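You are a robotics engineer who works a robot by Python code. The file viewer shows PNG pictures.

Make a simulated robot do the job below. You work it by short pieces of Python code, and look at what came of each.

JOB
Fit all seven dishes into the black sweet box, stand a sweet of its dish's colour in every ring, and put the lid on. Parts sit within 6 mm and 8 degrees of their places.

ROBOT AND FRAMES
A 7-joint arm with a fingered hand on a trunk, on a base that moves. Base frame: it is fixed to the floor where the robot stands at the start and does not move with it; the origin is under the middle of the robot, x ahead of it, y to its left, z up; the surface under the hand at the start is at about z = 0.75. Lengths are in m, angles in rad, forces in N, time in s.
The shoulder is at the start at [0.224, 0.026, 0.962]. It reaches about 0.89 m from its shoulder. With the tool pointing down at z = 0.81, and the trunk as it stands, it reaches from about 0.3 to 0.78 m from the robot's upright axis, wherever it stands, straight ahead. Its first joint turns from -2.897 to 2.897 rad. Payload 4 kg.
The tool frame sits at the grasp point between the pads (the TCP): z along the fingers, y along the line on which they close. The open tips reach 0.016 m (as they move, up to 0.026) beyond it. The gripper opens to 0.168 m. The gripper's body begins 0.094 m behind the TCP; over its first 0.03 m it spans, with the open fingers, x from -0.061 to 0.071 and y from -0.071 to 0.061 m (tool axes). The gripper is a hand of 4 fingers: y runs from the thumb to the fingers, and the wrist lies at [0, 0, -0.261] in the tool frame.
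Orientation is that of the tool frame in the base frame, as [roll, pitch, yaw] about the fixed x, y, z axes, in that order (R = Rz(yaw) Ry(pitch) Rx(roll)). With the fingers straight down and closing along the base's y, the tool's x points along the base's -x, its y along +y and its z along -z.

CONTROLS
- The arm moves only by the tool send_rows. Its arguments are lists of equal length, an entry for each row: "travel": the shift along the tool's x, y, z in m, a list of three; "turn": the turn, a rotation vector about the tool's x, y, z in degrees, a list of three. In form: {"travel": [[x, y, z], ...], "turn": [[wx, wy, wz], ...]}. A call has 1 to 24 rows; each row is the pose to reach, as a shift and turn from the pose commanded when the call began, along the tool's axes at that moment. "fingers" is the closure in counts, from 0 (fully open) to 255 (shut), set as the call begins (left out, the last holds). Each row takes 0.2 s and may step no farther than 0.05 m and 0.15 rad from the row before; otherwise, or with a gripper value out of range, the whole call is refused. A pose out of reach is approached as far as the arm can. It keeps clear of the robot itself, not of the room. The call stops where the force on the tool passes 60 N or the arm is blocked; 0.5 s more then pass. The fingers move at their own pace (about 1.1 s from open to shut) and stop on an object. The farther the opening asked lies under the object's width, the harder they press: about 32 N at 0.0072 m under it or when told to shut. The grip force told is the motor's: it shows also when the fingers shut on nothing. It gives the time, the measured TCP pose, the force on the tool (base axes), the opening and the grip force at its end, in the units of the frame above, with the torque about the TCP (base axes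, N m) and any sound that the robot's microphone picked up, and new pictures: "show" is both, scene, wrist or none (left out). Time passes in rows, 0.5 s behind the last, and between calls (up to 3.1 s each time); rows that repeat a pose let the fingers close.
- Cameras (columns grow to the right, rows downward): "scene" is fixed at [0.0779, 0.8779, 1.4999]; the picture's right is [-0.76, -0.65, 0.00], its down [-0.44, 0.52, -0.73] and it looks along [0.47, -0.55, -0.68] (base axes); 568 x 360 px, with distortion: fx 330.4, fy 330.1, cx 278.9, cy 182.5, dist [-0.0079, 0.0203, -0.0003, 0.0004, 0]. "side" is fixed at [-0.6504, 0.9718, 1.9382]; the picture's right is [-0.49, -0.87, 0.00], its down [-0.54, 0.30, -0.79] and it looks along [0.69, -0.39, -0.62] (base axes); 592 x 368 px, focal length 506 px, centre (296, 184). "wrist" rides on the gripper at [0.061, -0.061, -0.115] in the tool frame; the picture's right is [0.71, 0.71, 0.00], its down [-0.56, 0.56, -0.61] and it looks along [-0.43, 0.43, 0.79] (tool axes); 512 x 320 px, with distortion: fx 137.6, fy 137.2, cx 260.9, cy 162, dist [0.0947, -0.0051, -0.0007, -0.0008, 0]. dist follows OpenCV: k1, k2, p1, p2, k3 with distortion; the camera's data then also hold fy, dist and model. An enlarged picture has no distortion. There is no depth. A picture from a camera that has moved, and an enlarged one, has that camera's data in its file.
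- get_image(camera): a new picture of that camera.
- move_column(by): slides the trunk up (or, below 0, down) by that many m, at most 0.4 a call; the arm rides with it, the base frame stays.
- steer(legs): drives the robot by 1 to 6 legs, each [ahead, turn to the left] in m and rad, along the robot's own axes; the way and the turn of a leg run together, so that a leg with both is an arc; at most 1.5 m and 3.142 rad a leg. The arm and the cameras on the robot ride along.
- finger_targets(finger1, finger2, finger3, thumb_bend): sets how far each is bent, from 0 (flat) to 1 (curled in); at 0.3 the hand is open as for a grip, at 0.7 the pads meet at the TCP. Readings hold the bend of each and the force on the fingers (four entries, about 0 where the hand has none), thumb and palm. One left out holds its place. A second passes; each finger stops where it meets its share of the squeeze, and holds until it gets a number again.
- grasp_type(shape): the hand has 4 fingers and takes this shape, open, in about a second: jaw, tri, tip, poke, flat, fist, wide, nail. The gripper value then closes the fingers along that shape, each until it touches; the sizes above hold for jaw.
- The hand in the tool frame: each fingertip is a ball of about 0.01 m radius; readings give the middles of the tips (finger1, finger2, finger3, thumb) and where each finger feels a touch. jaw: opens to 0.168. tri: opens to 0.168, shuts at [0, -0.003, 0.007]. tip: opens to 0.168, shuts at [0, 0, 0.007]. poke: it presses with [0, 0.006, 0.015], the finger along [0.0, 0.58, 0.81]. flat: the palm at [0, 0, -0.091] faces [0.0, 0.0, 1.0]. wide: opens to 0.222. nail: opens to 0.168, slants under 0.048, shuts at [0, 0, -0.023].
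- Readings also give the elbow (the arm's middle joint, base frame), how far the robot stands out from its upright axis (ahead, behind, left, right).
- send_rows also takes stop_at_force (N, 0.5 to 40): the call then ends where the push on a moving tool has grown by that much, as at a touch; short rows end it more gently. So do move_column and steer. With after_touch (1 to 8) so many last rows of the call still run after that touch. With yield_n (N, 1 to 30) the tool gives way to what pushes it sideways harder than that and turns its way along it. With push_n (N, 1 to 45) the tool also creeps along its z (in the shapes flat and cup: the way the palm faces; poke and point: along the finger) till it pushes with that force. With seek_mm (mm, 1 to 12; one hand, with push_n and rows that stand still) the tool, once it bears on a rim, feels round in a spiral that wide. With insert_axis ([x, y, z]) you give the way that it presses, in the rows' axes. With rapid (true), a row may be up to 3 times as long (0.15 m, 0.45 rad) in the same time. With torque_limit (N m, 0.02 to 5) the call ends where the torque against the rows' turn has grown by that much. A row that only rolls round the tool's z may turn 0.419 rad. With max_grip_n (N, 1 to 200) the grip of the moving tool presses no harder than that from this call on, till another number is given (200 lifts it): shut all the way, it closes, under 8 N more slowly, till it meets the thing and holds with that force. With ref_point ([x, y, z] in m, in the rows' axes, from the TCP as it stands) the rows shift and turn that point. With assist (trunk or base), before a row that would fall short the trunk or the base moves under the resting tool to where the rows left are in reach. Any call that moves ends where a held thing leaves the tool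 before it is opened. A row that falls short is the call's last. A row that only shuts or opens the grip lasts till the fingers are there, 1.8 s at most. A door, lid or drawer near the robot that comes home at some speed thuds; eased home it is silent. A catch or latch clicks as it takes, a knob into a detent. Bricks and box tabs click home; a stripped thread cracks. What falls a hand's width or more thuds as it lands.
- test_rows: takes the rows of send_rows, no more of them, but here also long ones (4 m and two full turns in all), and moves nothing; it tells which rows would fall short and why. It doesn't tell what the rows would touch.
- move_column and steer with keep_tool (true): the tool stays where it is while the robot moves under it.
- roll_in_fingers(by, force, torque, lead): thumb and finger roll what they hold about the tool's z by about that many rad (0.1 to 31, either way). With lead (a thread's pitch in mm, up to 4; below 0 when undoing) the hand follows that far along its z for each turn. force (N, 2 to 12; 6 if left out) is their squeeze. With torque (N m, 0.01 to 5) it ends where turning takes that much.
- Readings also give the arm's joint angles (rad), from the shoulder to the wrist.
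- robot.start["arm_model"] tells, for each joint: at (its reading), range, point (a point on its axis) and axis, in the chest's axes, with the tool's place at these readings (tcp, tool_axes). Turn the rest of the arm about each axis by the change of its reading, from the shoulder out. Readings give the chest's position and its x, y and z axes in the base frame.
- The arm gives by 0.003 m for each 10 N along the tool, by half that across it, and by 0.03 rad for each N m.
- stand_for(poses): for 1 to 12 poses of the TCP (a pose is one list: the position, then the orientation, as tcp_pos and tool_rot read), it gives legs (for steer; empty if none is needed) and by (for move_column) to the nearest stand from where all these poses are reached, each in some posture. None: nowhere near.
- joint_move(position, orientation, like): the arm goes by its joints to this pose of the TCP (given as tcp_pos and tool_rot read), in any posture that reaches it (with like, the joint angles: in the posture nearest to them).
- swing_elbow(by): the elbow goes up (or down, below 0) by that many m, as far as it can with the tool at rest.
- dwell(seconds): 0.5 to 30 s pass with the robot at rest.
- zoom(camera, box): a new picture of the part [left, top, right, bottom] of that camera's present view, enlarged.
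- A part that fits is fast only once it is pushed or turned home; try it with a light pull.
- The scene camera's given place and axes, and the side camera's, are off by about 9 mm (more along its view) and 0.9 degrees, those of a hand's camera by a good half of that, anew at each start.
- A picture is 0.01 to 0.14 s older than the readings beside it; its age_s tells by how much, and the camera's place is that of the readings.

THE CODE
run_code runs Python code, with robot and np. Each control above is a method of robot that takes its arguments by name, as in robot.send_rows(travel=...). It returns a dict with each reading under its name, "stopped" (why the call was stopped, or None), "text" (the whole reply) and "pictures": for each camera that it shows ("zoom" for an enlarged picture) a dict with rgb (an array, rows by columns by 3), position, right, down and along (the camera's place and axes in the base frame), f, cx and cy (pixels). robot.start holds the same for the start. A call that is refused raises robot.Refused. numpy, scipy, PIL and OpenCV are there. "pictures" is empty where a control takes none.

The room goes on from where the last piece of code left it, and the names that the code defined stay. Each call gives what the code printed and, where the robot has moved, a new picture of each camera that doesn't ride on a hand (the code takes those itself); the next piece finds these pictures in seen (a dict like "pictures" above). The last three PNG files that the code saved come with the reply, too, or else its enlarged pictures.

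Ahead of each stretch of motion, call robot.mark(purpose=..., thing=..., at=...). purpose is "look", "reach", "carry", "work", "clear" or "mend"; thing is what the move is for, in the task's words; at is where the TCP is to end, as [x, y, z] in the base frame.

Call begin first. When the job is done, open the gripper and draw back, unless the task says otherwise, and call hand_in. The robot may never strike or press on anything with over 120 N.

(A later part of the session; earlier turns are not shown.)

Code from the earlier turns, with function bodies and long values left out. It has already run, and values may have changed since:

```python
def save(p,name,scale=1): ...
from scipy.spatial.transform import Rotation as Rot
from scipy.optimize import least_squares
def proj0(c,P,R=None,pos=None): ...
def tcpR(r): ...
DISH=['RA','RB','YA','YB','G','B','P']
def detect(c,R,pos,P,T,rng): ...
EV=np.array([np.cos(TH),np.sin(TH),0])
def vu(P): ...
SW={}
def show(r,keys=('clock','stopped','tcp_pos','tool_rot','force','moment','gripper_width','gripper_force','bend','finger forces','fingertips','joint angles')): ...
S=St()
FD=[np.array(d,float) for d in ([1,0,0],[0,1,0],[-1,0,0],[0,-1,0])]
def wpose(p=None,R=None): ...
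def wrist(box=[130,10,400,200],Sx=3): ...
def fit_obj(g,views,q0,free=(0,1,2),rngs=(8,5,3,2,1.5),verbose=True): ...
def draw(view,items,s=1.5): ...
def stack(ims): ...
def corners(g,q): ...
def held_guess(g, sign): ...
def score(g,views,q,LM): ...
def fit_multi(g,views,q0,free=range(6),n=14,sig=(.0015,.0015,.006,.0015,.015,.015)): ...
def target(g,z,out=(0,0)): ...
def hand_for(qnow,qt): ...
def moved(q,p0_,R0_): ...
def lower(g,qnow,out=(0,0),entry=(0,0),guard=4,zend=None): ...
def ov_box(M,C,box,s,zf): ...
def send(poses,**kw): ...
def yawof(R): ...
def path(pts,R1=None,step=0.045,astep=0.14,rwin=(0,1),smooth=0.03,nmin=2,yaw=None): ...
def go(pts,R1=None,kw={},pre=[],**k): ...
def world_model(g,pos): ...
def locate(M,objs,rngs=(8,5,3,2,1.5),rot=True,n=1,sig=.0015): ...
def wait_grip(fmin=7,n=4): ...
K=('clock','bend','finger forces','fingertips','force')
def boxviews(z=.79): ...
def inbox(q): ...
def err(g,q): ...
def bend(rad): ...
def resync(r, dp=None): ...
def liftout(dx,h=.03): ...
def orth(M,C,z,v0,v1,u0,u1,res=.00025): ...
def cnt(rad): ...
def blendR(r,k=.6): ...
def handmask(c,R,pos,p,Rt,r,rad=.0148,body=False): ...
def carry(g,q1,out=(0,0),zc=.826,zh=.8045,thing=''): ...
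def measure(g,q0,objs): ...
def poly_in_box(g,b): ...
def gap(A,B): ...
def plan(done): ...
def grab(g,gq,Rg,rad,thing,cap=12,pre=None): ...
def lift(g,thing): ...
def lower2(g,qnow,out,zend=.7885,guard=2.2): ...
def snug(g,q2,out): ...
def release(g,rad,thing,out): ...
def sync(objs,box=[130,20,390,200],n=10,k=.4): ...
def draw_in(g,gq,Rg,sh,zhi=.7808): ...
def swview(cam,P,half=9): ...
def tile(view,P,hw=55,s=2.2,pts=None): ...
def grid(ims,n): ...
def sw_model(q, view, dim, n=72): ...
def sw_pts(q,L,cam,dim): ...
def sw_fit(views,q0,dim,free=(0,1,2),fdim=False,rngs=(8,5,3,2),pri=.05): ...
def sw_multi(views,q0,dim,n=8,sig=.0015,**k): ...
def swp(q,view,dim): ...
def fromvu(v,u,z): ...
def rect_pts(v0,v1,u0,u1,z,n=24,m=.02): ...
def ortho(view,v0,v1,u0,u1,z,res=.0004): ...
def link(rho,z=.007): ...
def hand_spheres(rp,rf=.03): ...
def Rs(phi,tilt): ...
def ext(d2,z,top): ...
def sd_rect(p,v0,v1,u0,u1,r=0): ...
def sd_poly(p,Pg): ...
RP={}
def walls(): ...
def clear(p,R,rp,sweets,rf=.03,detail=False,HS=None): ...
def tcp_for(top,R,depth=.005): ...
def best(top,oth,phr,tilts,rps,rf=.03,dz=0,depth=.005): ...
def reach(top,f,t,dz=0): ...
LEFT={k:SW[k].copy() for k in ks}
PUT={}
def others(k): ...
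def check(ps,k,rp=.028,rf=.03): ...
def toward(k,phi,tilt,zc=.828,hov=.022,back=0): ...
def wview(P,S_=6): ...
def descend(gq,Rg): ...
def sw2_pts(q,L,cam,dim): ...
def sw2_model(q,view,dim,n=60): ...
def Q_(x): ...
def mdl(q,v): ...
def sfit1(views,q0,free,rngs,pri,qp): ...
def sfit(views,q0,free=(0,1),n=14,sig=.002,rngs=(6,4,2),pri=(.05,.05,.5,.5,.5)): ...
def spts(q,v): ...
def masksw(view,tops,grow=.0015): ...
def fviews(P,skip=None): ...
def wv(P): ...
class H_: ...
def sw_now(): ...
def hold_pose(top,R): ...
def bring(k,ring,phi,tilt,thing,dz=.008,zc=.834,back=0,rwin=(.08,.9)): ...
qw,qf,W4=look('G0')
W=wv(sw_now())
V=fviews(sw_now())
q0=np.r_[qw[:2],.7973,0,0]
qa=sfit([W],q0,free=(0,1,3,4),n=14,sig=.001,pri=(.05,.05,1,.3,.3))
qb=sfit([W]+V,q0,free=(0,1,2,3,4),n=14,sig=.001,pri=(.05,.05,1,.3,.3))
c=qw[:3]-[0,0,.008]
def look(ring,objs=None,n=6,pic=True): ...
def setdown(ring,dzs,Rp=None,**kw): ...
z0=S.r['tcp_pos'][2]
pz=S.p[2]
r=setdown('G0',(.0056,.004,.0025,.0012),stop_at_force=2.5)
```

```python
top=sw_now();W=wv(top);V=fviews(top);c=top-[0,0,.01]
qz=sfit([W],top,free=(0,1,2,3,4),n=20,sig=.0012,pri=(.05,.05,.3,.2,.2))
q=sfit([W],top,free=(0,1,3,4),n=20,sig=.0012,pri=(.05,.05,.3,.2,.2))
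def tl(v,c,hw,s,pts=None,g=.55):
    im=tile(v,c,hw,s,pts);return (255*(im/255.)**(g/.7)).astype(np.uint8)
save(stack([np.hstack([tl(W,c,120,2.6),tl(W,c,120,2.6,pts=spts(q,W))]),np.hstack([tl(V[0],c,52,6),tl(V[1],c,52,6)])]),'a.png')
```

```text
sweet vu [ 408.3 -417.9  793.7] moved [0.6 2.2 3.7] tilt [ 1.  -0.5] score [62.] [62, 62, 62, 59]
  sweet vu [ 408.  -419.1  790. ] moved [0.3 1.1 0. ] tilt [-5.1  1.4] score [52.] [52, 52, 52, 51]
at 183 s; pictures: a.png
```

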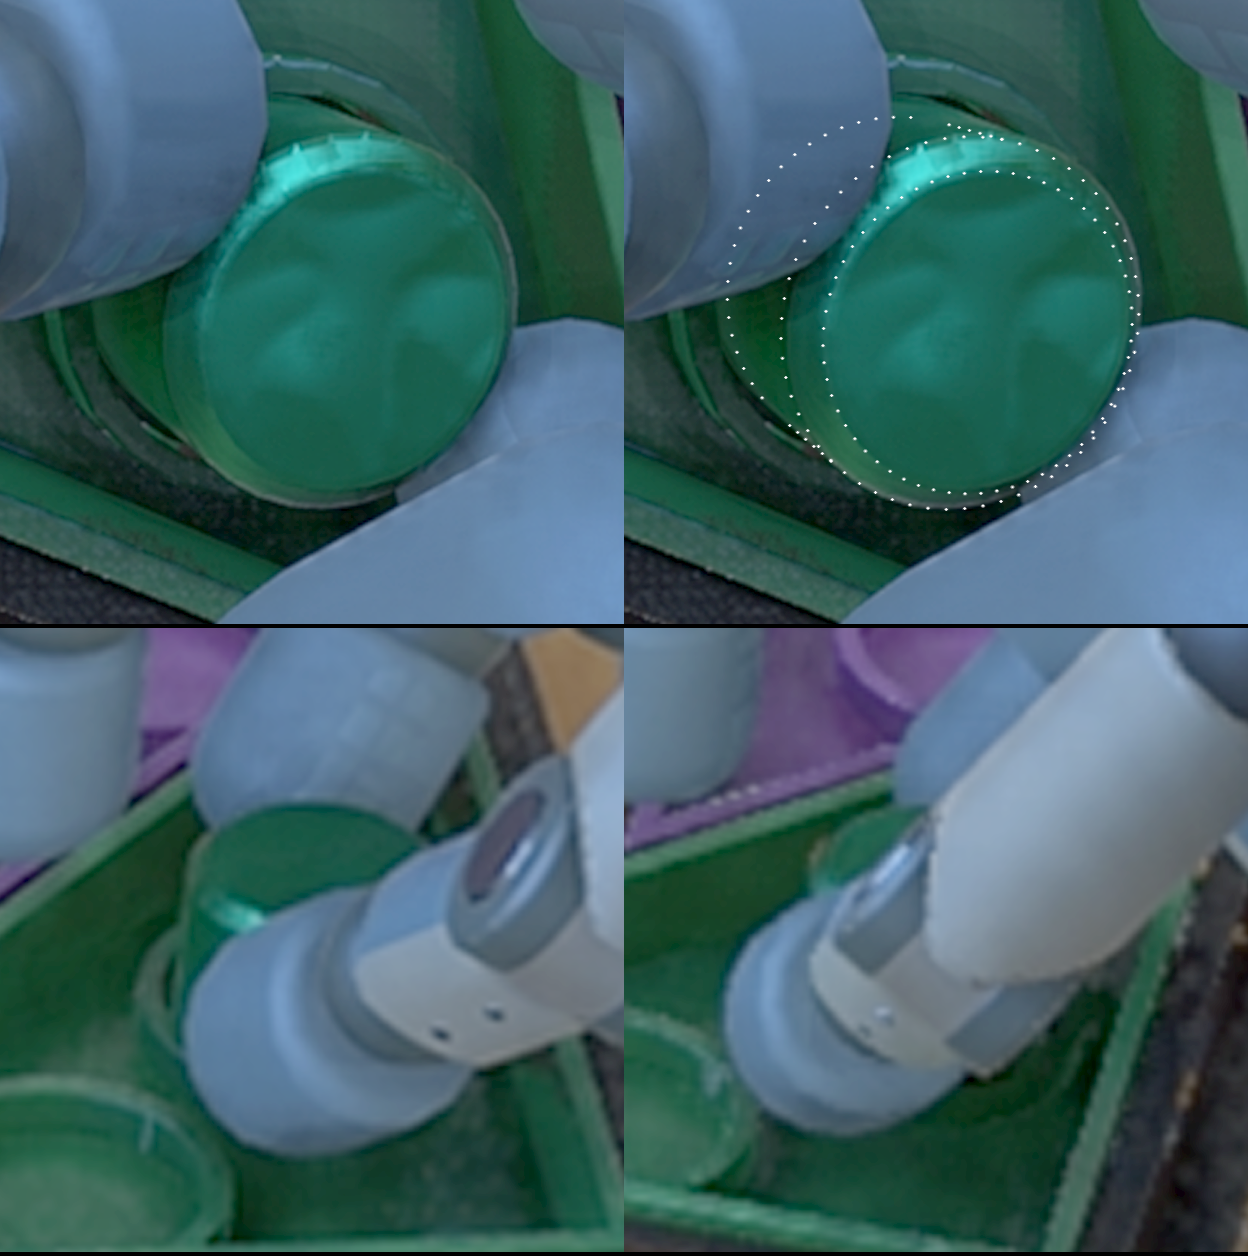

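```python
a=np.linspace(0,2*np.pi,40,endpoint=False);Cc=np.c_[np.cos(a),np.sin(a),0*a]
d=(qz[:3]-W[2]);d/=d[2]
ims=[]
for v in V:
    ims.append(np.hstack([tl(v,c+[0,0,.005],36,5.5,pts=np.vstack([Cc*.0114+qz[:3]+d*(z-qz[2]),Cc*.01716+np.r_[RP['G0'][:2],.7738]])) for z in (.789,.791,.793)]))
save(stack(ims),'a.png')
```

```text
at 183 s; pictures: a.png
```

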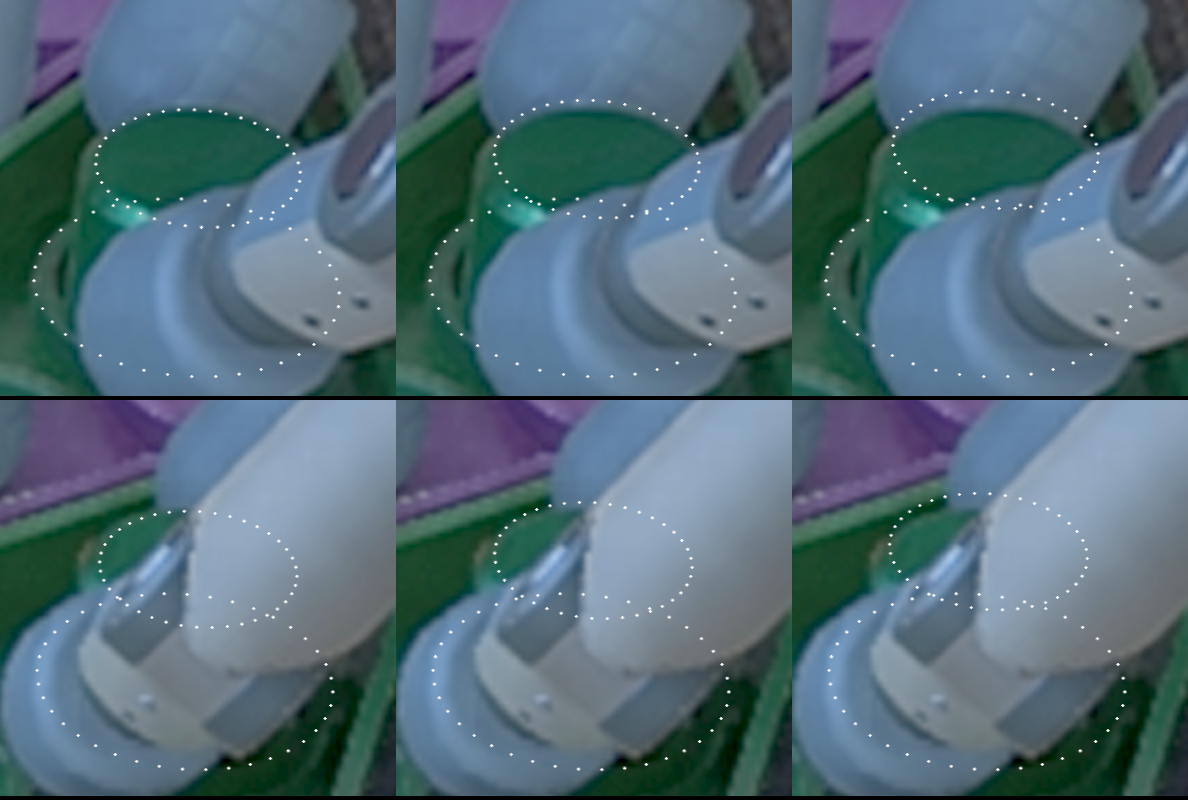

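```python
robot.mark(purpose='clear',thing='green sweet',at=(S.p+[0,0,.03]).tolist())
r=robot.finger_targets(finger2=bend(.032),thumb_bend=bend(.025));S.r=r;show(r,K)
W=wv(RP['G0']);q=sfit([W],RP['G0']);V=fviews(RP['G0']);c=RP['G0']-[0,0,.008]
save(np.hstack([tl(W,c,130,1.8,pts=spts(q,W)),tl(V[0],c,52,4.5,pts=Cc*.0114+q[:3])]),'a.png')
```

```text
clock=184.4; bend=[0.58, 0.58, 1.0, 0.62]; finger forces=[0.1, 0.0, 0.1, 0.1, 0.1, 0.0]; fingertips=[[0.0338, -0.0005, 0.007], [0.0003, 0.0344, 0.0084], [0.023, -0.0002, -0.0528], [-0.0001, -0.0263, 0.0069]]; force=[0.6, 0.1, 0.4]
   >> mean force: [-0.11, -0.02, 0.41]
  sweet vu [ 407.7 -419.4  788.7] moved [-0.4 -0.4  0. ] tilt [0. 0.] score [72.] [72, 72, 71, 41]
at 184 s; pictures: scene, side, a.png
```

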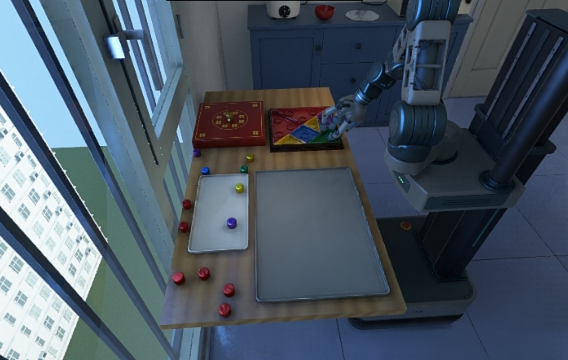

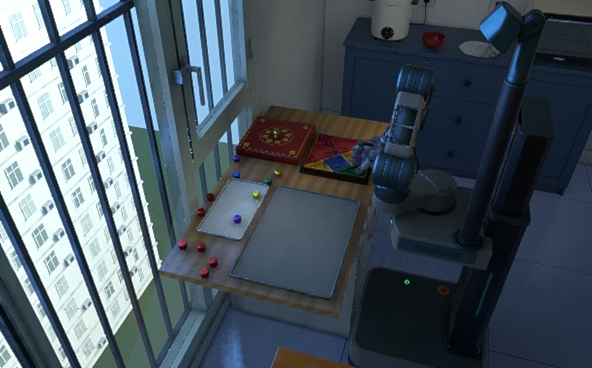

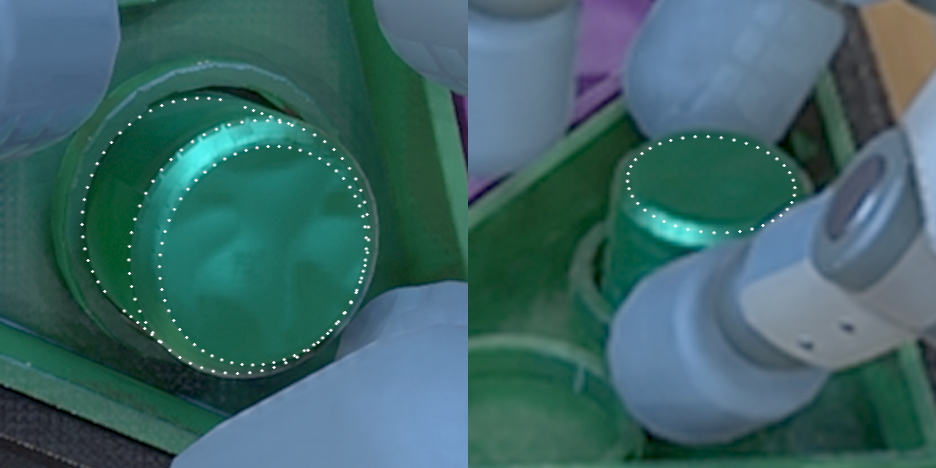

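```python
PUT['G0']=np.r_[q[:2],.7887]
def tips():
    t=np.array(S.r['fingertips']);return (t[1,1]-t[3,1])/2,(t[1,1]+t[3,1])/2
def grip_pose(top,R,depth,y0): return tcp_for(top,R,depth)-R@[0,y0,0]
def check(ps,k,rp=.028,rf=.03,y0=0):
    H,rad,tag=hand_spheres(rp,rf);H=H.copy()
    for i,s in ((1,1),(3,-1)):
        P,_=link(rp+s*y0);H[tag==i]=P[:,:1]*FD[i]+P[:,1:]*np.array([0,0,1])
    c=[clear(p,R,0,others(k),detail=True,HS=(H,rad,tag)) for p,R in ps];i=int(np.argmin([x[0] for x in c]))
    print('  least clearance %.1f mm'%(c[i][0]*1000),c[i][1],int(c[i][2]),'row',i,'of',len(ps));return c[i][0]
def fetch(k,phi,tilt,thing,depth=.005,zc=.83,hov=.02,back=0,y0=None,rwin=(.12,.88),run=True):
    rp,yy=tips();y0=yy if y0 is None else y0
    Rg=Rs(phi,tilt);gq=grip_pose(SW[k],Rg,depth,y0);bk=-back*np.r_[EV[:2],0]
    pts=[np.r_[S.p[:2],zc+.006],np.r_[gq[:2],zc]+bk,gq+[0,0,hov]+.3*bk];kw=dict(smooth=.025,rwin=rwin)
    check([(gq,Rg)],k,rp,H_.rf,yy)
    ps=path(pts,Rg,**kw);c=check(ps[1:],k,rp,H_.rf,yy);H_.gq,H_.Rg,H_.k,H_.y0,H_.depth=gq,Rg,k,y0,depth
    if c<-.001 or not run: print('not run');return
    robot.mark(purpose='reach',thing=thing,at=gq.tolist())
    r=go(pts,Rg,**kw);show(r,K+('stopped',));print('  reading-tracked mm',((np.array(r['tcp_pos'])-S.p)*1000).round(1),np.degrees(Rot.from_matrix(tcpR(r)@S.R.T).as_rotvec()).round(2))
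    blendR(r,.6);S.p[2]+=.5*(r['tcp_pos'][2]-S.p[2])
    W=wv(SW[k]);q=sfit([W],SW[k],sig=.0025);S.p[:2]-=(q[:2]-SW[k][:2])
    ims=[tl(W,SW[k]-[0,0,.008],130,1.8,pts=spts(q,W),g=.65)]
    if PUT:
        rk=list(PUT)[-1];V=fviews(RP[rk]);qs=sfit(V,PUT[rk],free=(0,1,2),n=6,sig=.0008,rngs=(3,2),pri=(.05,.05,.05,1,1));print('  last sweet off its ring',(vu(qs[:3]-RP[rk])*1000).round(1))
        ims+=[tl(V[0],RP[rk]-[0,0,.01],52,4.5,pts=spts(qs,V[0]),g=.6),tl(V[1],RP[rk]-[0,0,.01],52,4.5,g=.6)]
    save(np.hstack(ims),'a.png')
fetch('g1',-87,30,'green sweet',depth=.0045)
```

```text
least clearance 3.1 mm btray 1 row 0 of 1
  least clearance 18.3 mm stray 3 row 13 of 14
clock=188.0; bend=[0.58, 0.59, 1.0, 0.62]; finger forces=[0.1, 0.1, 0.1, 0.1, 0.0, 0.0]; fingertips=[[0.0338, -0.0005, 0.007], [-0.0001, 0.0319, 0.0068], [0.023, -0.0002, -0.0528], [-0.0001, -0.0263, 0.0069]]; force=[1.0, 0.3, 0.6]; stopped=None
   >> joints allow a turn about the tool's z of: [1.222, -5.76]
  reading-tracked mm [-3.6 -3.  -1.1] [-0.31 -0.21 -0.03]
  sweet vu [ 730.6 -252.6  774.3] moved [ 1.4 -0.5  0. ] tilt [0. 0.] score [70.] [68, 68, 29, 29]
  sweet vu [ 407.9 -418.3  791.3] moved [0.2 1.1 2.6] tilt [0. 0.] score [63. 41.] [103, 103, 103, 100]
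  last sweet off its ring [-0.3  0.7  2.6]
at 188 s; pictures: scene, side, a.png
```

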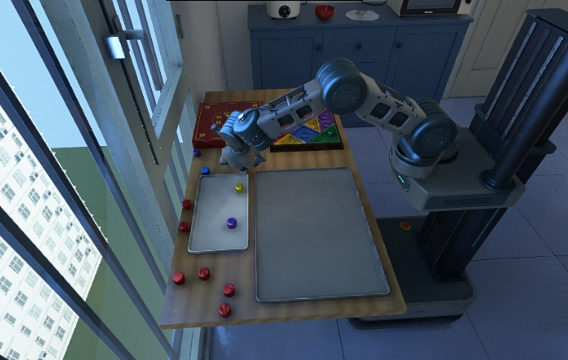

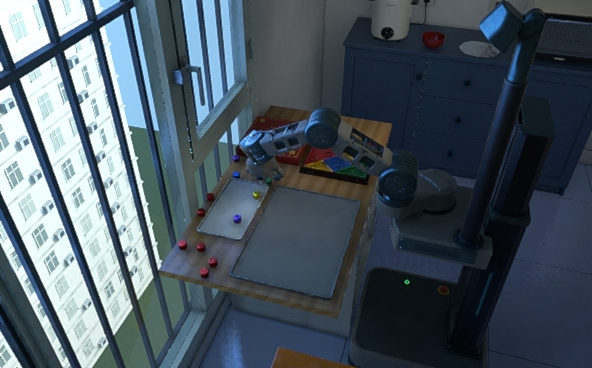

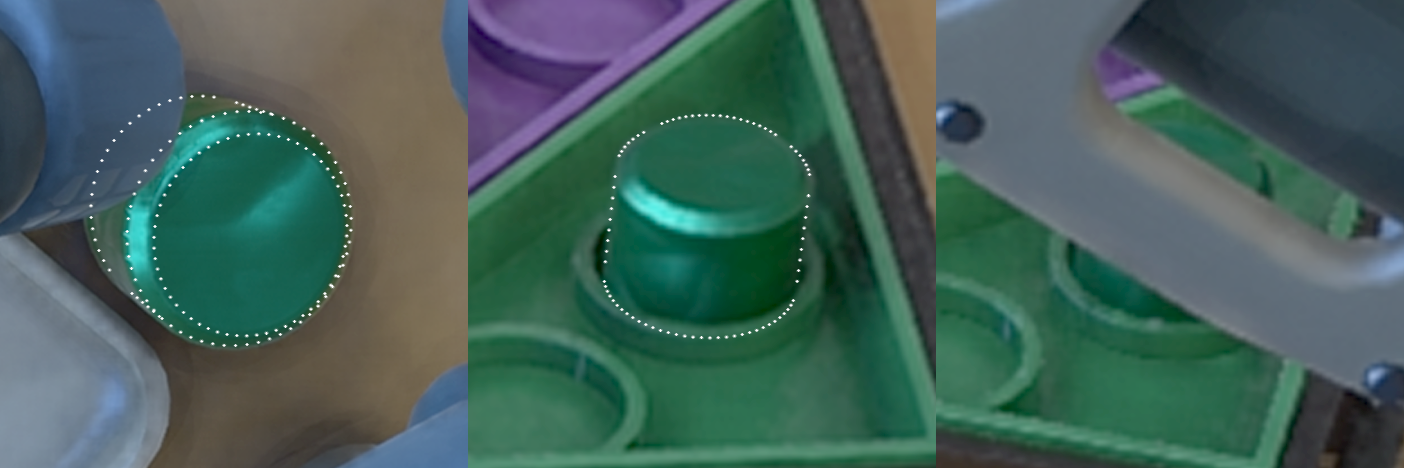

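```python
def pinch(y0=None):
    k=H_.k;rp,yy=tips();y0=.5*yy if y0 is None else y0
    gq=grip_pose(SW[k],H_.Rg,H_.depth,y0);r=descend(gq,H_.Rg)
    if r['stopped'] or np.linalg.norm(r['force'])>4 or max(r['finger forces'])>2: show(r,K+('stopped',));print('touched something');return False
    r=robot.finger_targets(finger2=bend(.0145+y0),thumb_bend=bend(.0195-y0));S.r=r
    for i in range(3):
        if min(r['finger forces'][1],r['finger forces'][4])>2.5: break
        show(r,('clock','finger forces','fingertips'));r=send([(S.p,S.R)]*1)
    show(r,K+('tcp_pos',))
    rp,yy=tips();g0=SW[k]+S.R@[0,yy-y0,0]
    W=wv(g0);q=sfit([W],g0);H_.t=S.R.T@(q[:3]-S.p);print('  in hand',(H_.t*1000).round(1))
    V=fviews(g0);c=g0-[0,0,.008]
    save(np.hstack([tl(W,c,130,1.8,pts=spts(q,W),g=.65)]+[tl(v,c,78,3,pts=Cc*.0114+q[:3],g=.6) for v in V]),'a.png')
    return min(r['finger forces'][1],r['finger forces'][4])>2
ok=pinch(.0015);print(ok)
```

```text
clock=190.4; finger forces=[0.1, 0.7, 0.1, 0.1, 0.1, 0.0]; fingertips=[[0.0338, -0.0005, 0.007], [0.0001, 0.0292, 0.0065], [0.023, -0.0002, -0.0528], [0.0003, -0.018, 0.0068]]
   >> mean force: [0.33, -0.25, 0.54]
   >> touch: [-, [-0.0085, 0.0331, 0.0093], -, -]
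clock=190.8; finger forces=[0.1, 0.8, 0.0, 0.0, 0.2, 0.1]; fingertips=[[0.0338, -0.0005, 0.007], [0.0001, 0.0292, 0.0065], [0.023, -0.0002, -0.0528], [0.0003, -0.018, 0.0068]]
   >> mean force: [0.47, -0.18, 1.06]
   >> touch: [-, [-0.0078, 0.0328, 0.0084], -, -]
   >> joints allow a turn about the tool's z of: [1.222, -5.934]
clock=191.1; finger forces=[0.0, 0.7, 0.0, 0.0, 0.1, 0.0]; fingertips=[[0.0338, -0.0005, 0.007], [0.0001, 0.0292, 0.0065], [0.023, -0.0002, -0.0528], [0.0003, -0.018, 0.0068]]
   >> mean force: [0.82, -0.49, -0.12]
   >> touch: [-, [-0.0087, 0.0328, 0.0082], -, -]
   >> joints allow a turn about the tool's z of: [1.222, -5.934]
clock=191.4; bend=[0.58, 0.6, 1.0, 0.66]; finger forces=[0.1, 0.7, 0.1, 0.0, 0.0, 0.0]; fingertips=[[0.0338, -0.0005, 0.007], [0.0001, 0.0292, 0.0065], [0.023, -0.0002, -0.0528], [0.0003, -0.018, 0.0068]]; force=[0.3, 0.5, 1.1]; tcp_pos=[0.6946, 0.3265, 0.7749]
   >> mean force: [0.66, -0.19, 0.22]
   >> touch: [-, [-0.0082, 0.0328, 0.0089], -, -]
   >> joints allow a turn about the tool's z of: [1.222, -5.934]
  sweet vu [ 724.3 -252.   774.3] moved [-0.8  0.3  0. ] tilt [0. 0.] score [48.] [48, 48, 47, 38]
  in hand [1.9 6.3 2.9]
False
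at 191 s; pictures: scene, side, a.png
```

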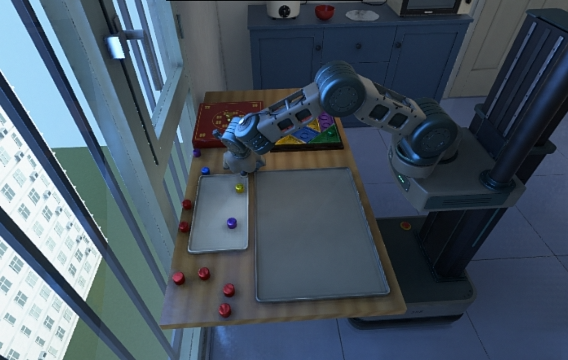

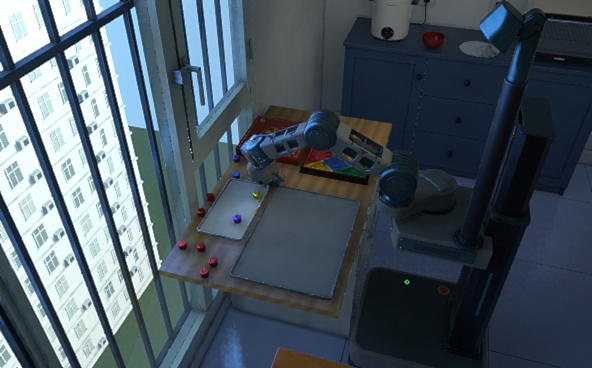

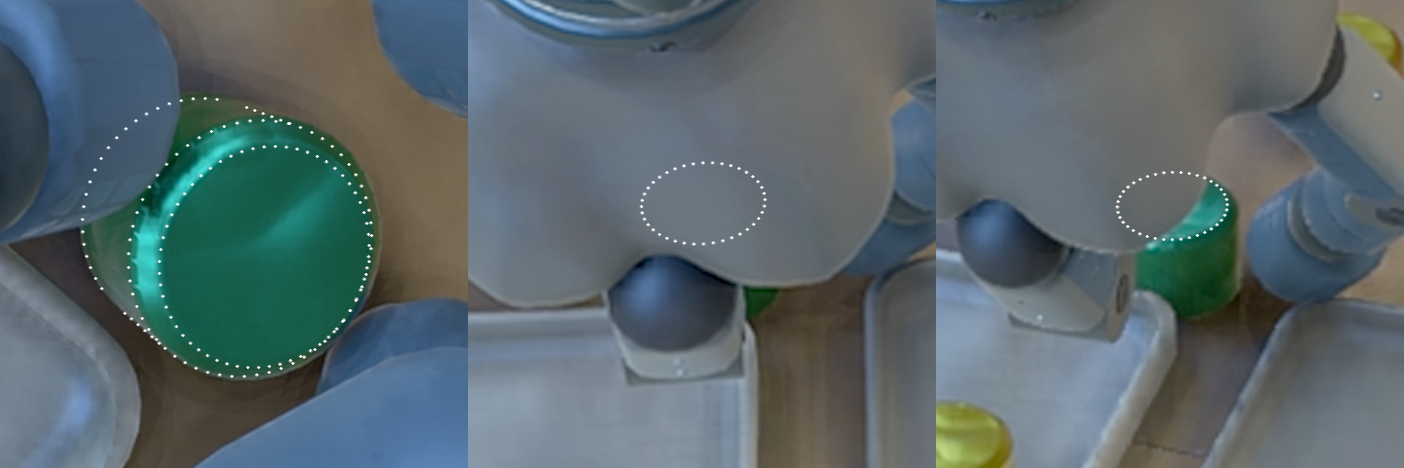

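```python
r=robot.finger_targets(finger2=bend(.018));S.r=r;show(r,K)
def inhand(g0):
    W=wv(g0);q=sfit([W],g0);H_.t=S.R.T@(q[:3]-S.p);print('  in hand',(H_.t*1000).round(1))
    V=fviews(g0);c=g0-[0,0,.008]
    save(np.hstack([tl(W,c,130,1.8,pts=spts(q,W),g=.65)]+[tl(v,c,78,3,pts=Cc*.0114+q[:3],g=.6) for v in V]),'a.png')
inhand(SW['g1']+S.R@[0,tips()[1]-.0015,0])
```

```text
clock=192.3; bend=[0.58, 0.61, 1.0, 0.66]; finger forces=[0.0, 0.0, 0.0, 0.0, 0.1, 0.0]; fingertips=[[0.0338, -0.0005, 0.007], [-0.0004, 0.0287, 0.0069], [0.023, -0.0002, -0.0528], [0.0003, -0.018, 0.0068]]; force=[-0.6, 0.3, 0.4]
   >> mean force: [0.37, 0.03, 0.09]
  sweet vu [ 724.1 -253.   774.3] moved [-1.2 -0.7  0. ] tilt [0. 0.] score [51.] [46, 46, 41, 38]
  in hand [2.8 6.6 3.4]
at 192 s; pictures: scene, side, a.png
```

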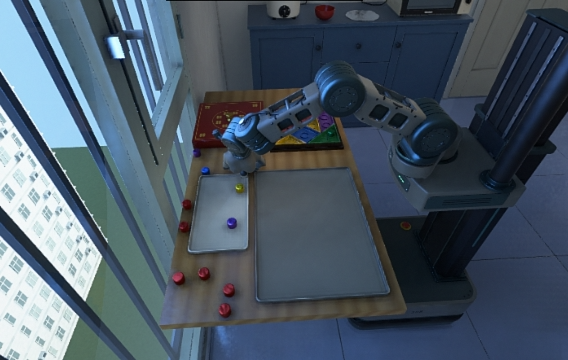

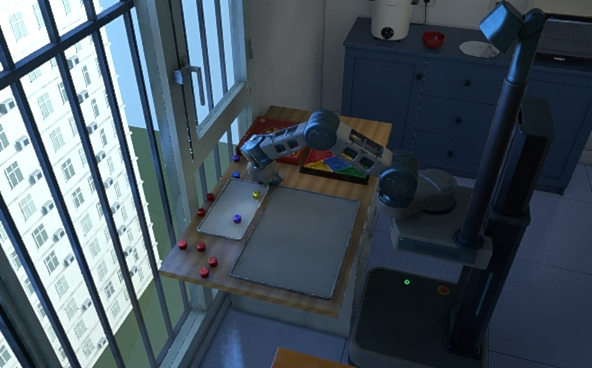

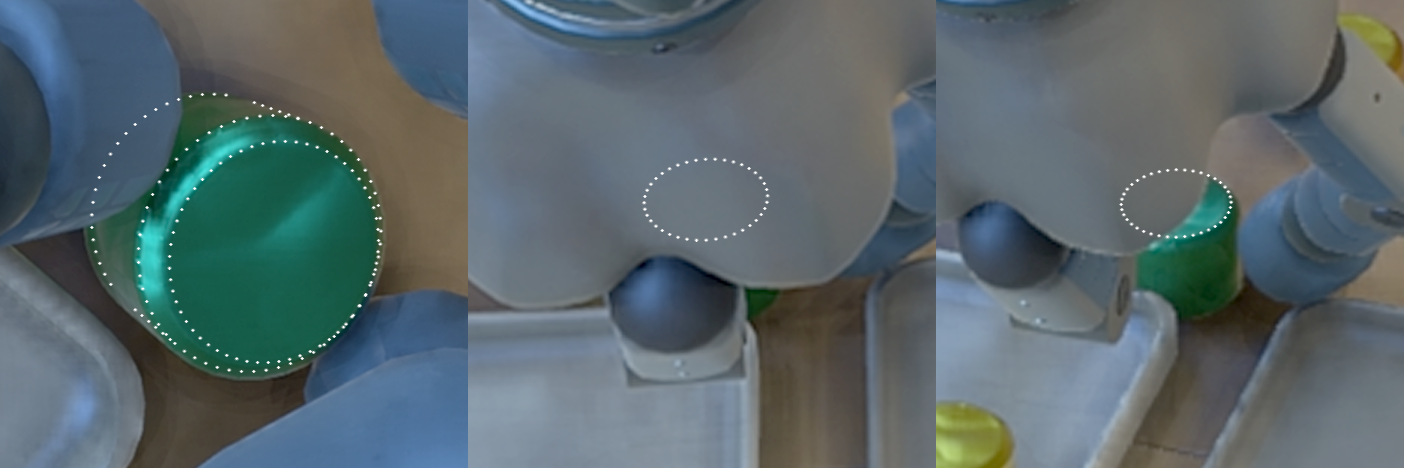

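```python
r=send([(S.p,S.R)]*2);show(r,K)
g0=sw_now();W=wv(g0);q=np.r_[g0,0,0];best_=[]
rs=np.random.RandomState(0)
for i in range(24):
    dm=np.array([.0137,.020,.003,.0116]);x=np.r_[rs.randn(2)*.7,rs.randn()*.2,0,rs.randn()*.5,rs.randn()*.2]
    for rng in (3,2,2):
        L=sw2_model(Q_(x)[0],W,dm);e,n,ok,st=detect(*W,*sw2_pts(Q_(x)[0],*L,Q_(x)[1]),rng)
        s=least_squares(lambda x:np.r_[(np.sum((proj0(W[0],sw2_pts(Q_(x)[0],*L,Q_(x)[1])[0],W[1],W[2])-e)*n,1)*np.minimum(1,st/8))[ok],x*.3],x,loss='cauchy',f_scale=.7);x=s.x
    P,T=sw2_pts(Q_(x)[0],*L,Q_(x)[1]);d=np.sum((proj0(W[0],P,W[1],W[2])-e)*n,1);best_.append((np.sum(ok*np.minimum(st/10,1)*np.exp(-d**2/.98)),x.copy(),P))
best_.sort(key=lambda t:-t[0])
for b in best_[:8]: print(round(b[0]),b[1][:2].round(2),(Q_(b[1])[1]*1000).round(2))
save(np.hstack([tl(W,g0-[0,0,.005],105,3.2,g=.65),tl(W,g0-[0,0,.005],105,3.2,pts=best_[0][2],g=.65)]),'a.png')
```

```text
clock=192.8; bend=[0.58, 0.61, 1.0, 0.66]; finger forces=[0.0, 0.1, 0.0, 0.0, 0.0, 0.0]; fingertips=[[0.0338, -0.0005, 0.007], [-0.0004, 0.0287, 0.0069], [0.023, -0.0002, -0.0528], [0.0003, -0.018, 0.0068]]; force=[-0.3, 0.3, 0.1]
   >> mean force: [0.1, -0.33, 0.13]
   >> joints allow a turn about the tool's z of: [1.222, -5.934]
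78 [-0.42  0.32] [13.8  21.64  3.02 11.73]
78 [-0.43  0.31] [13.8  21.65  3.08 11.73]
78 [-0.43  0.31] [13.8  21.63  3.1  11.73]
78 [-0.43  0.31] [13.8  21.63  3.1  11.72]
77 [-0.43  0.31] [13.8  16.8   3.07 11.73]
77 [-0.42  0.32] [13.8  21.61  3.08 11.73]
74 [-0.43  0.31] [13.8  21.71  2.95 11.73]
69 [0.02 0.95] [13.65 19.84  1.54 12.1 ]
at 193 s; pictures: scene, side, a.png
```

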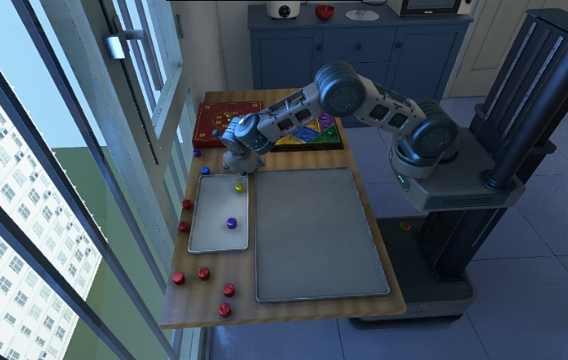

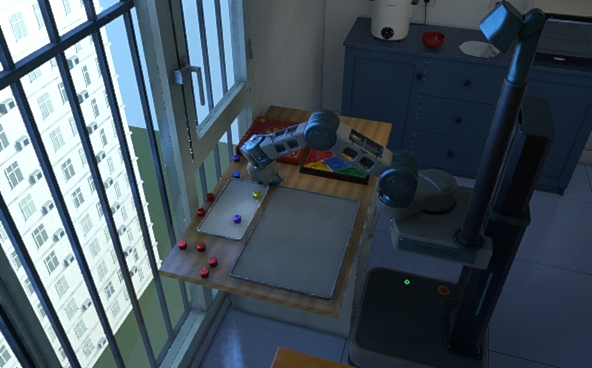

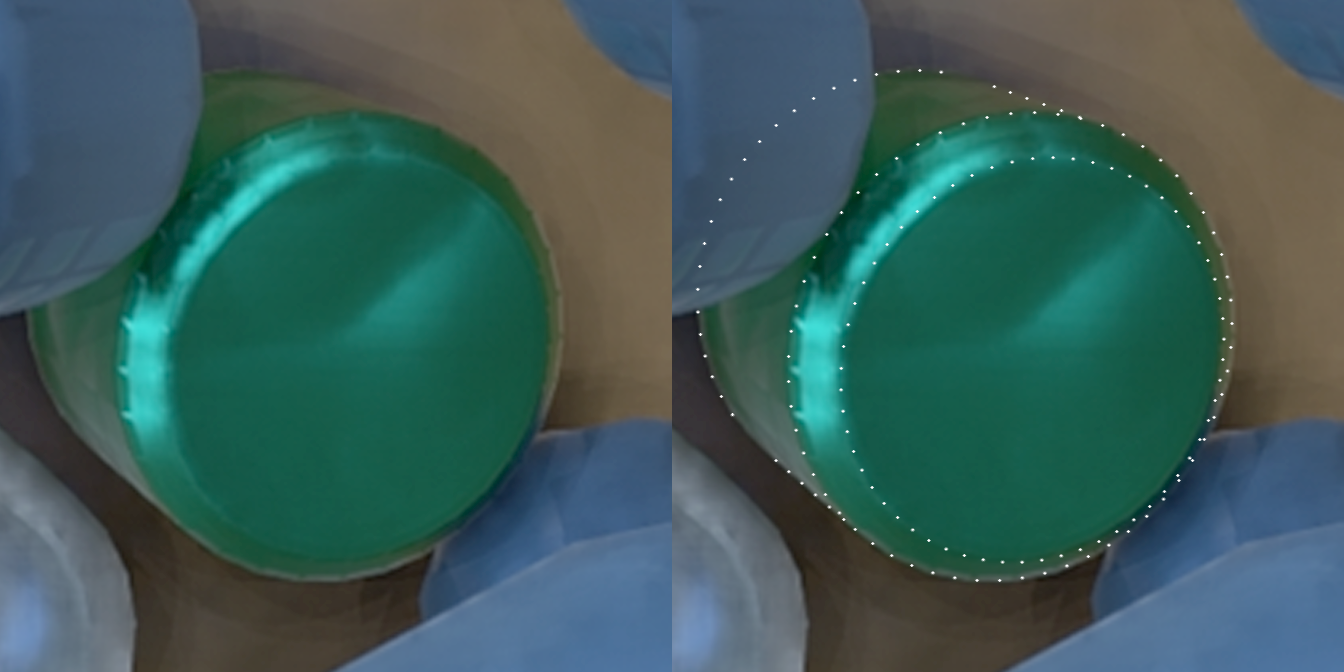

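```python
DIM2=(.0135,.0211,.003,.01148);DIM=(.0133,.020,.0022)
r=robot.finger_targets(finger2=bend(.016),thumb_bend=bend(.012));S.r=r;show(r,K)
def inhand(g0,free=(0,1,2)):
    W=wv(g0);q=sfit([W],g0,free=free,n=20,sig=.002,pri=(.05,.05,.15,1,1));H_.t=S.R.T@(q[:3]-S.p);print('  in hand',(H_.t*1000).round(1))
    V=fviews(g0);c=g0-[0,0,.008]
    save(np.hstack([tl(W,c,130,1.8,pts=spts(q,W),g=.65)]+[tl(v,c,78,3,pts=Cc*.0114+np.r_[q[:2],g0[2]],g=.6) for v in V]),'a.png');return q
q=inhand(sw_now())
```

```text
clock=193.9; bend=[0.58, 0.61, 1.0, 0.69]; finger forces=[0.0, 2.1, 0.0, 0.1, 2.6, 0.1]; fingertips=[[0.0338, -0.0005, 0.007], [-0.0002, 0.0292, 0.0079], [0.023, -0.0002, -0.0528], [-0.0001, -0.0138, 0.0079]]; force=[0.8, 0.2, 1.9]
   >> mean force: [-0.09, 0.33, 0.73]
   >> touch: [-, [0.0006, 0.0213, 0.0085], -, [0.0003, -0.0062, 0.0084]]
  sweet vu [ 723.2 -253.1  776.6] moved [-1.  -0.1  2.3] tilt [0. 0.] score [69.] [69, 69, 69, 69]
  in hand [4.  7.6 1.4]
at 194 s; pictures: scene, side, a.png
```

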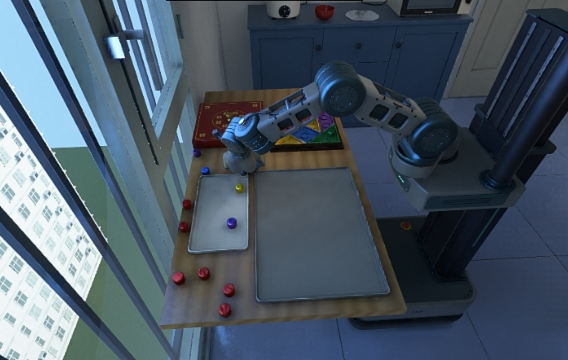

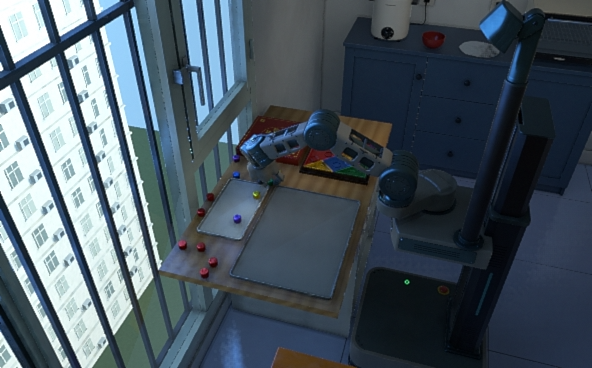

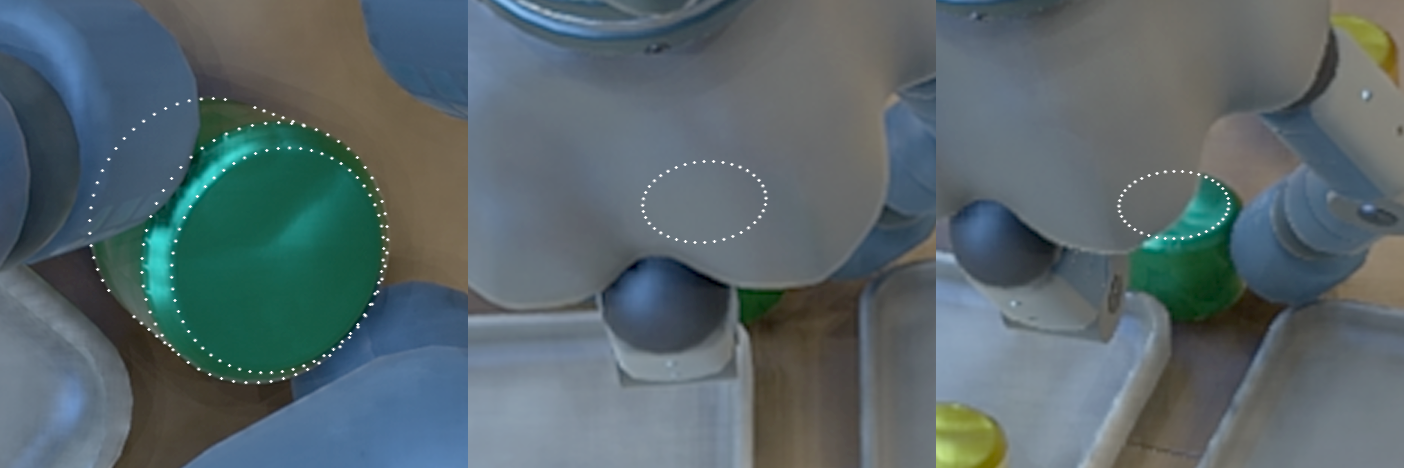

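```python
S.p[2]-=q[2]-.7743
def look(ring,objs=None,n=6):
    objs=objs or DISH+['X']
    M=wrist([130,20,390,215],Sx=4);masksw((M,*wpose()),[sw_now()]+list(PUT.values()),.003)
    p,Rt,R,pos=locate(M,objs,n=n,sig=.002);S.p,S.R=p,Rt;H_.W4=(M,R,pos)
    W=wv(sw_now());q=sfit([W],sw_now(),free=(0,1,2),n=14,sig=.0012,rngs=(4,3,2),pri=(.05,.05,1.5,1,1))
    top=np.r_[q[:2],q[2]];H_.t=S.R.T@(top-S.p)
    off=top-RP[ring];print('  off ring',(vu(off)*1000).round(1))
    a=np.linspace(0,2*np.pi,48,endpoint=False);rg=np.vstack([np.c_[np.cos(a),np.sin(a),0*a]*r_+np.r_[RP[ring][:2],.7738] for r_ in (.0146,.01716)])
    V=fviews(top);c=top-[0,0,.01]
    save(np.hstack([tl(W,c,140,1.7,pts=np.vstack([spts(q,W),rg]),g=.62),tl(W,c,140,1.7,g=.62),tl(V[0],c,70,3.4,pts=Cc*.0115+top,g=.62)]),'a.png')
    return off
def bring(ring,phi,tilt,thing,dz=.0095,zc=.834,back=0,rwin=(.08,.9)):
    k=H_.k;Rp=Rs(phi,tilt);ph=hold_pose(RP[ring]+[0,0,dz],Rp);bk=-back*np.r_[EV[:2],0];H_.Rp=Rp
    pts=[np.r_[S.p[:2],zc]+bk,np.r_[ph[:2],zc],ph];kw=dict(smooth=.028,rwin=rwin)
    LEFT.pop(k,None);ps=path(pts,Rp,**kw);rp,yy=tips()
    check([(ph-[0,0,dz-.002],Rp)],k,rp,H_.rf,yy)
    if check(ps,k,rp,H_.rf,yy)<-.001: print('not run');return
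    robot.mark(purpose='carry',thing=thing,at=(ph-[0,0,dz-.002]).tolist())
    r=go(pts,Rp,**kw);show(r,K+('stopped',));print('  reading-tracked mm',((np.array(r['tcp_pos'])-S.p)*1000).round(1),np.degrees(Rot.from_matrix(tcpR(r)@S.R.T).as_rotvec()).round(2))
    blendR(r,.5);return look(ring)
off=bring('G1',-78,30,'green sweet')
```

```text
least clearance 3.7 mm walls 3 row 0 of 1
  least clearance 4.9 mm G0 1 row 11 of 12
clock=196.7; bend=[0.58, 0.6, 1.0, 0.7]; finger forces=[0.0, 2.1, 0.0, 0.0, 2.1, 0.0]; fingertips=[[0.0338, -0.0005, 0.007], [-0.0008, 0.0291, 0.0089], [0.023, -0.0002, -0.0528], [-0.0005, -0.0127, 0.0079]]; force=[-0.4, 0.2, -0.4]; stopped=None
   >> touch: [-, [0.0011, 0.021, 0.009], -, [0.0012, -0.0043, 0.008]]
   >> joints allow a turn about the tool's z of: [0.698, -5.061]
  reading-tracked mm [-1.2 -1.7  1.6] [-0.12  0.4  -0.18]
  vision-tracked vu mm [-0.4774 -1.8686  2.4008] deg [ 0.1882 -0.173  -0.0864] score [366, 366, 180, 164, 138, 131] of 560
  sweet vu [ 437.2 -391.7  801.2] moved [-0.4 -0.6  0.6] tilt [0. 0.] score [60.] [60, 60, 60, 60]
  off ring [-0.9 -2.4 12.5]
at 197 s; pictures: scene, side, a.png
```

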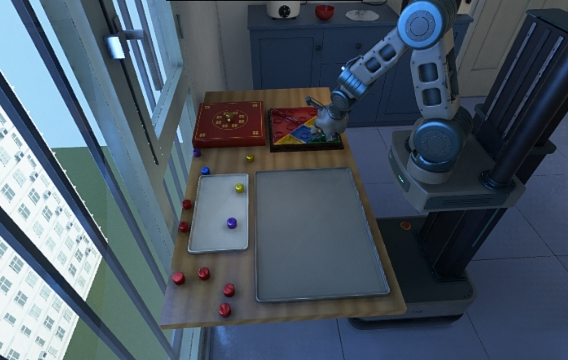

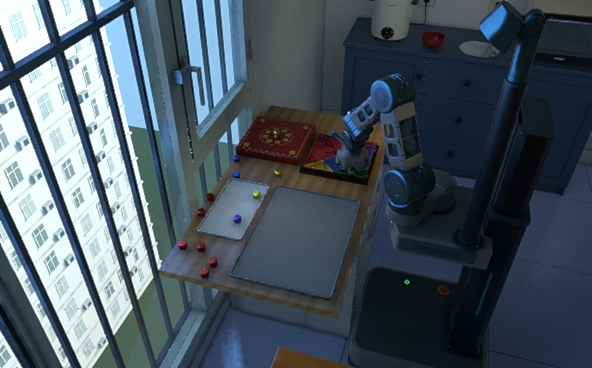

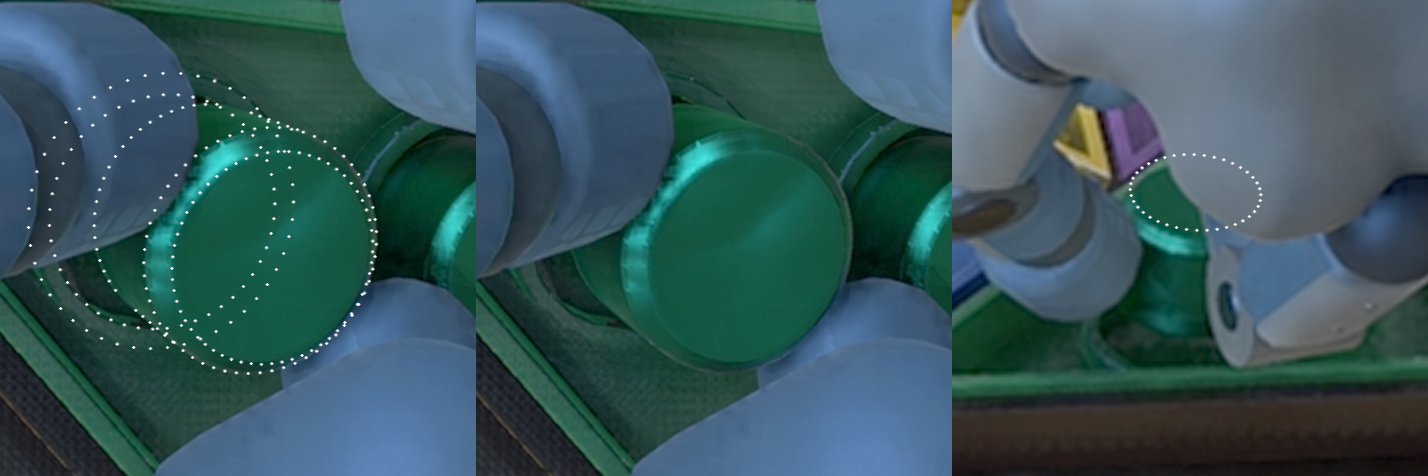

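```python
r=setdown('G1',(.0105,.0082,.0072))
off=look('G1')
```

```text
clock=197.6; bend=[0.58, 0.6, 1.0, 0.7]; finger forces=[0.0, 2.1, 0.0, 0.0, 2.2, 0.0]; fingertips=[[0.0338, -0.0005, 0.007], [-0.0008, 0.0291, 0.0089], [0.023, -0.0002, -0.0528], [-0.0005, -0.0127, 0.0079]]; force=[0.1, -0.5, -0.4]; stopped=None; tcp_pos=[0.5838, 0.0347, 0.7929]
   >> touch: [-, [0.0009, 0.0204, 0.0089], -, [0.001, -0.005, 0.0082]]
   >> joints allow a turn about the tool's z of: [0.698, -5.061]
  vision-tracked vu mm [ 0.413   0.6332 -0.3277] deg [ 0.0299 -0.0021  0.4035] score [347, 192, 189, 182, 181, 153] of 544
  sweet vu [ 438.4 -388.7  795.5] moved [-0.1 -0.  -0. ] tilt [0. 0.] score [61.] [61, 61, 61, 61]
  off ring [0.3 0.6 6.8]
at 198 s; pictures: scene, side, a.png
```

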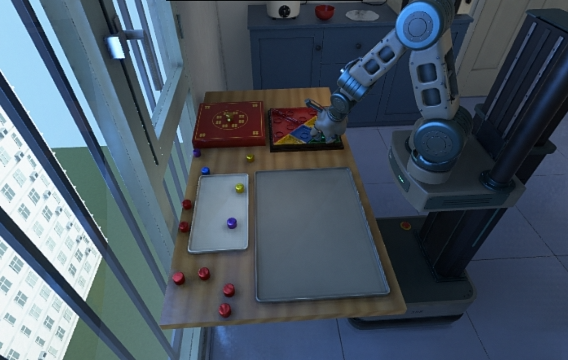

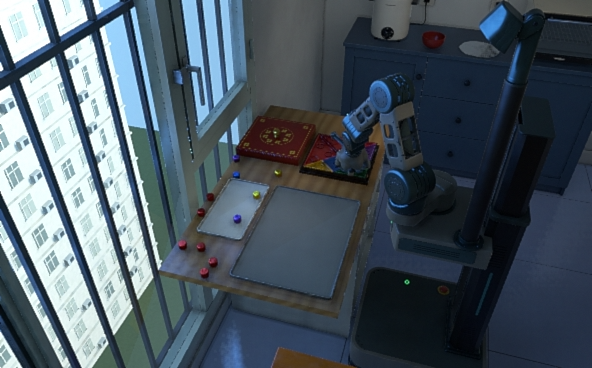

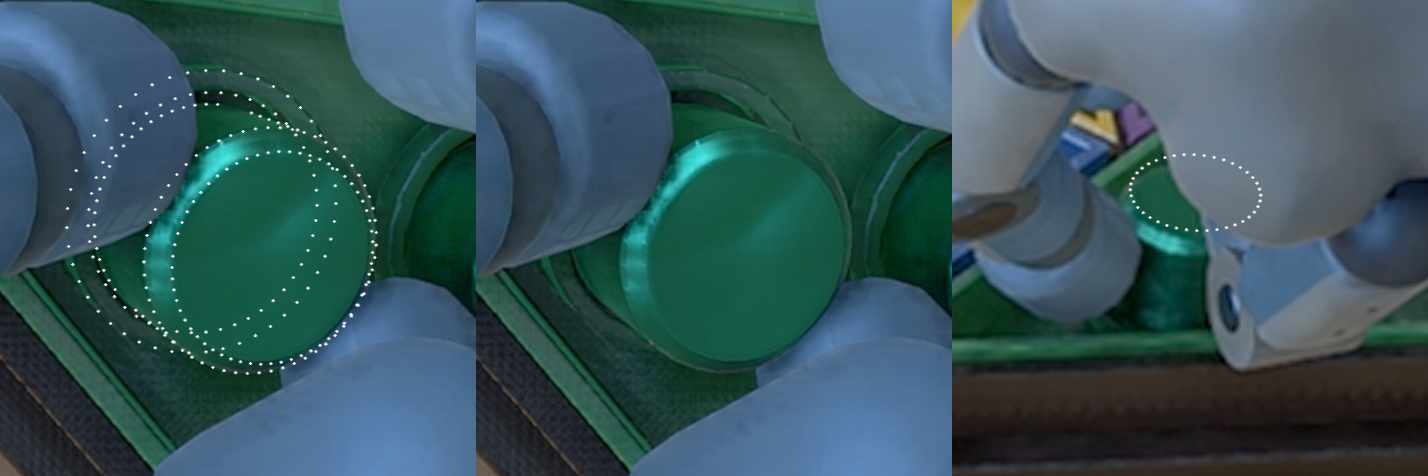

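```python
def seat(ring,dz=.002):
    z0=S.r['tcp_pos'][2];pz=S.p[2];d0=sw_now()[2]-RP[ring][2]
    r=setdown(ring,[d0+(dz-d0)*a for a in (.1,.42,.75,1)],stop_at_force=2.5)
    if r['stopped']: S.p[2]=max(S.p[2],pz+r['tcp_pos'][2]-z0)
    return look(ring)
off=seat('G1')
```

```text
clock=198.7; bend=[0.58, 0.6, 1.0, 0.7]; finger forces=[0.1, 2.5, 0.0, 0.0, 2.5, 0.1]; fingertips=[[0.0338, -0.0005, 0.007], [-0.0008, 0.0291, 0.0089], [0.023, -0.0002, -0.0528], [-0.0005, -0.0127, 0.0079]]; force=[-0.4, -0.1, 1.9]; stopped=None; tcp_pos=[0.585, 0.0349, 0.7883]
   >> touch: [-, [0.0009, 0.0204, 0.0092], -, [0.0009, -0.0048, 0.0086]]
   >> joints allow a turn about the tool's z of: [0.698, -5.061]
  vision-tracked vu mm [ 0.3898 -0.3897  0.5046] deg [-0.0366 -0.0103 -0.0024] score [328, 328, 177, 163, 158, 136] of 507
  sweet vu [ 438.5 -389.9  792.8] moved [ 0.1 -0.2  1.6] tilt [0. 0.] score [67.] [67, 67, 67, 66]
  off ring [ 0.5 -0.6  4.1]
at 199 s; pictures: scene, side, a.png
```

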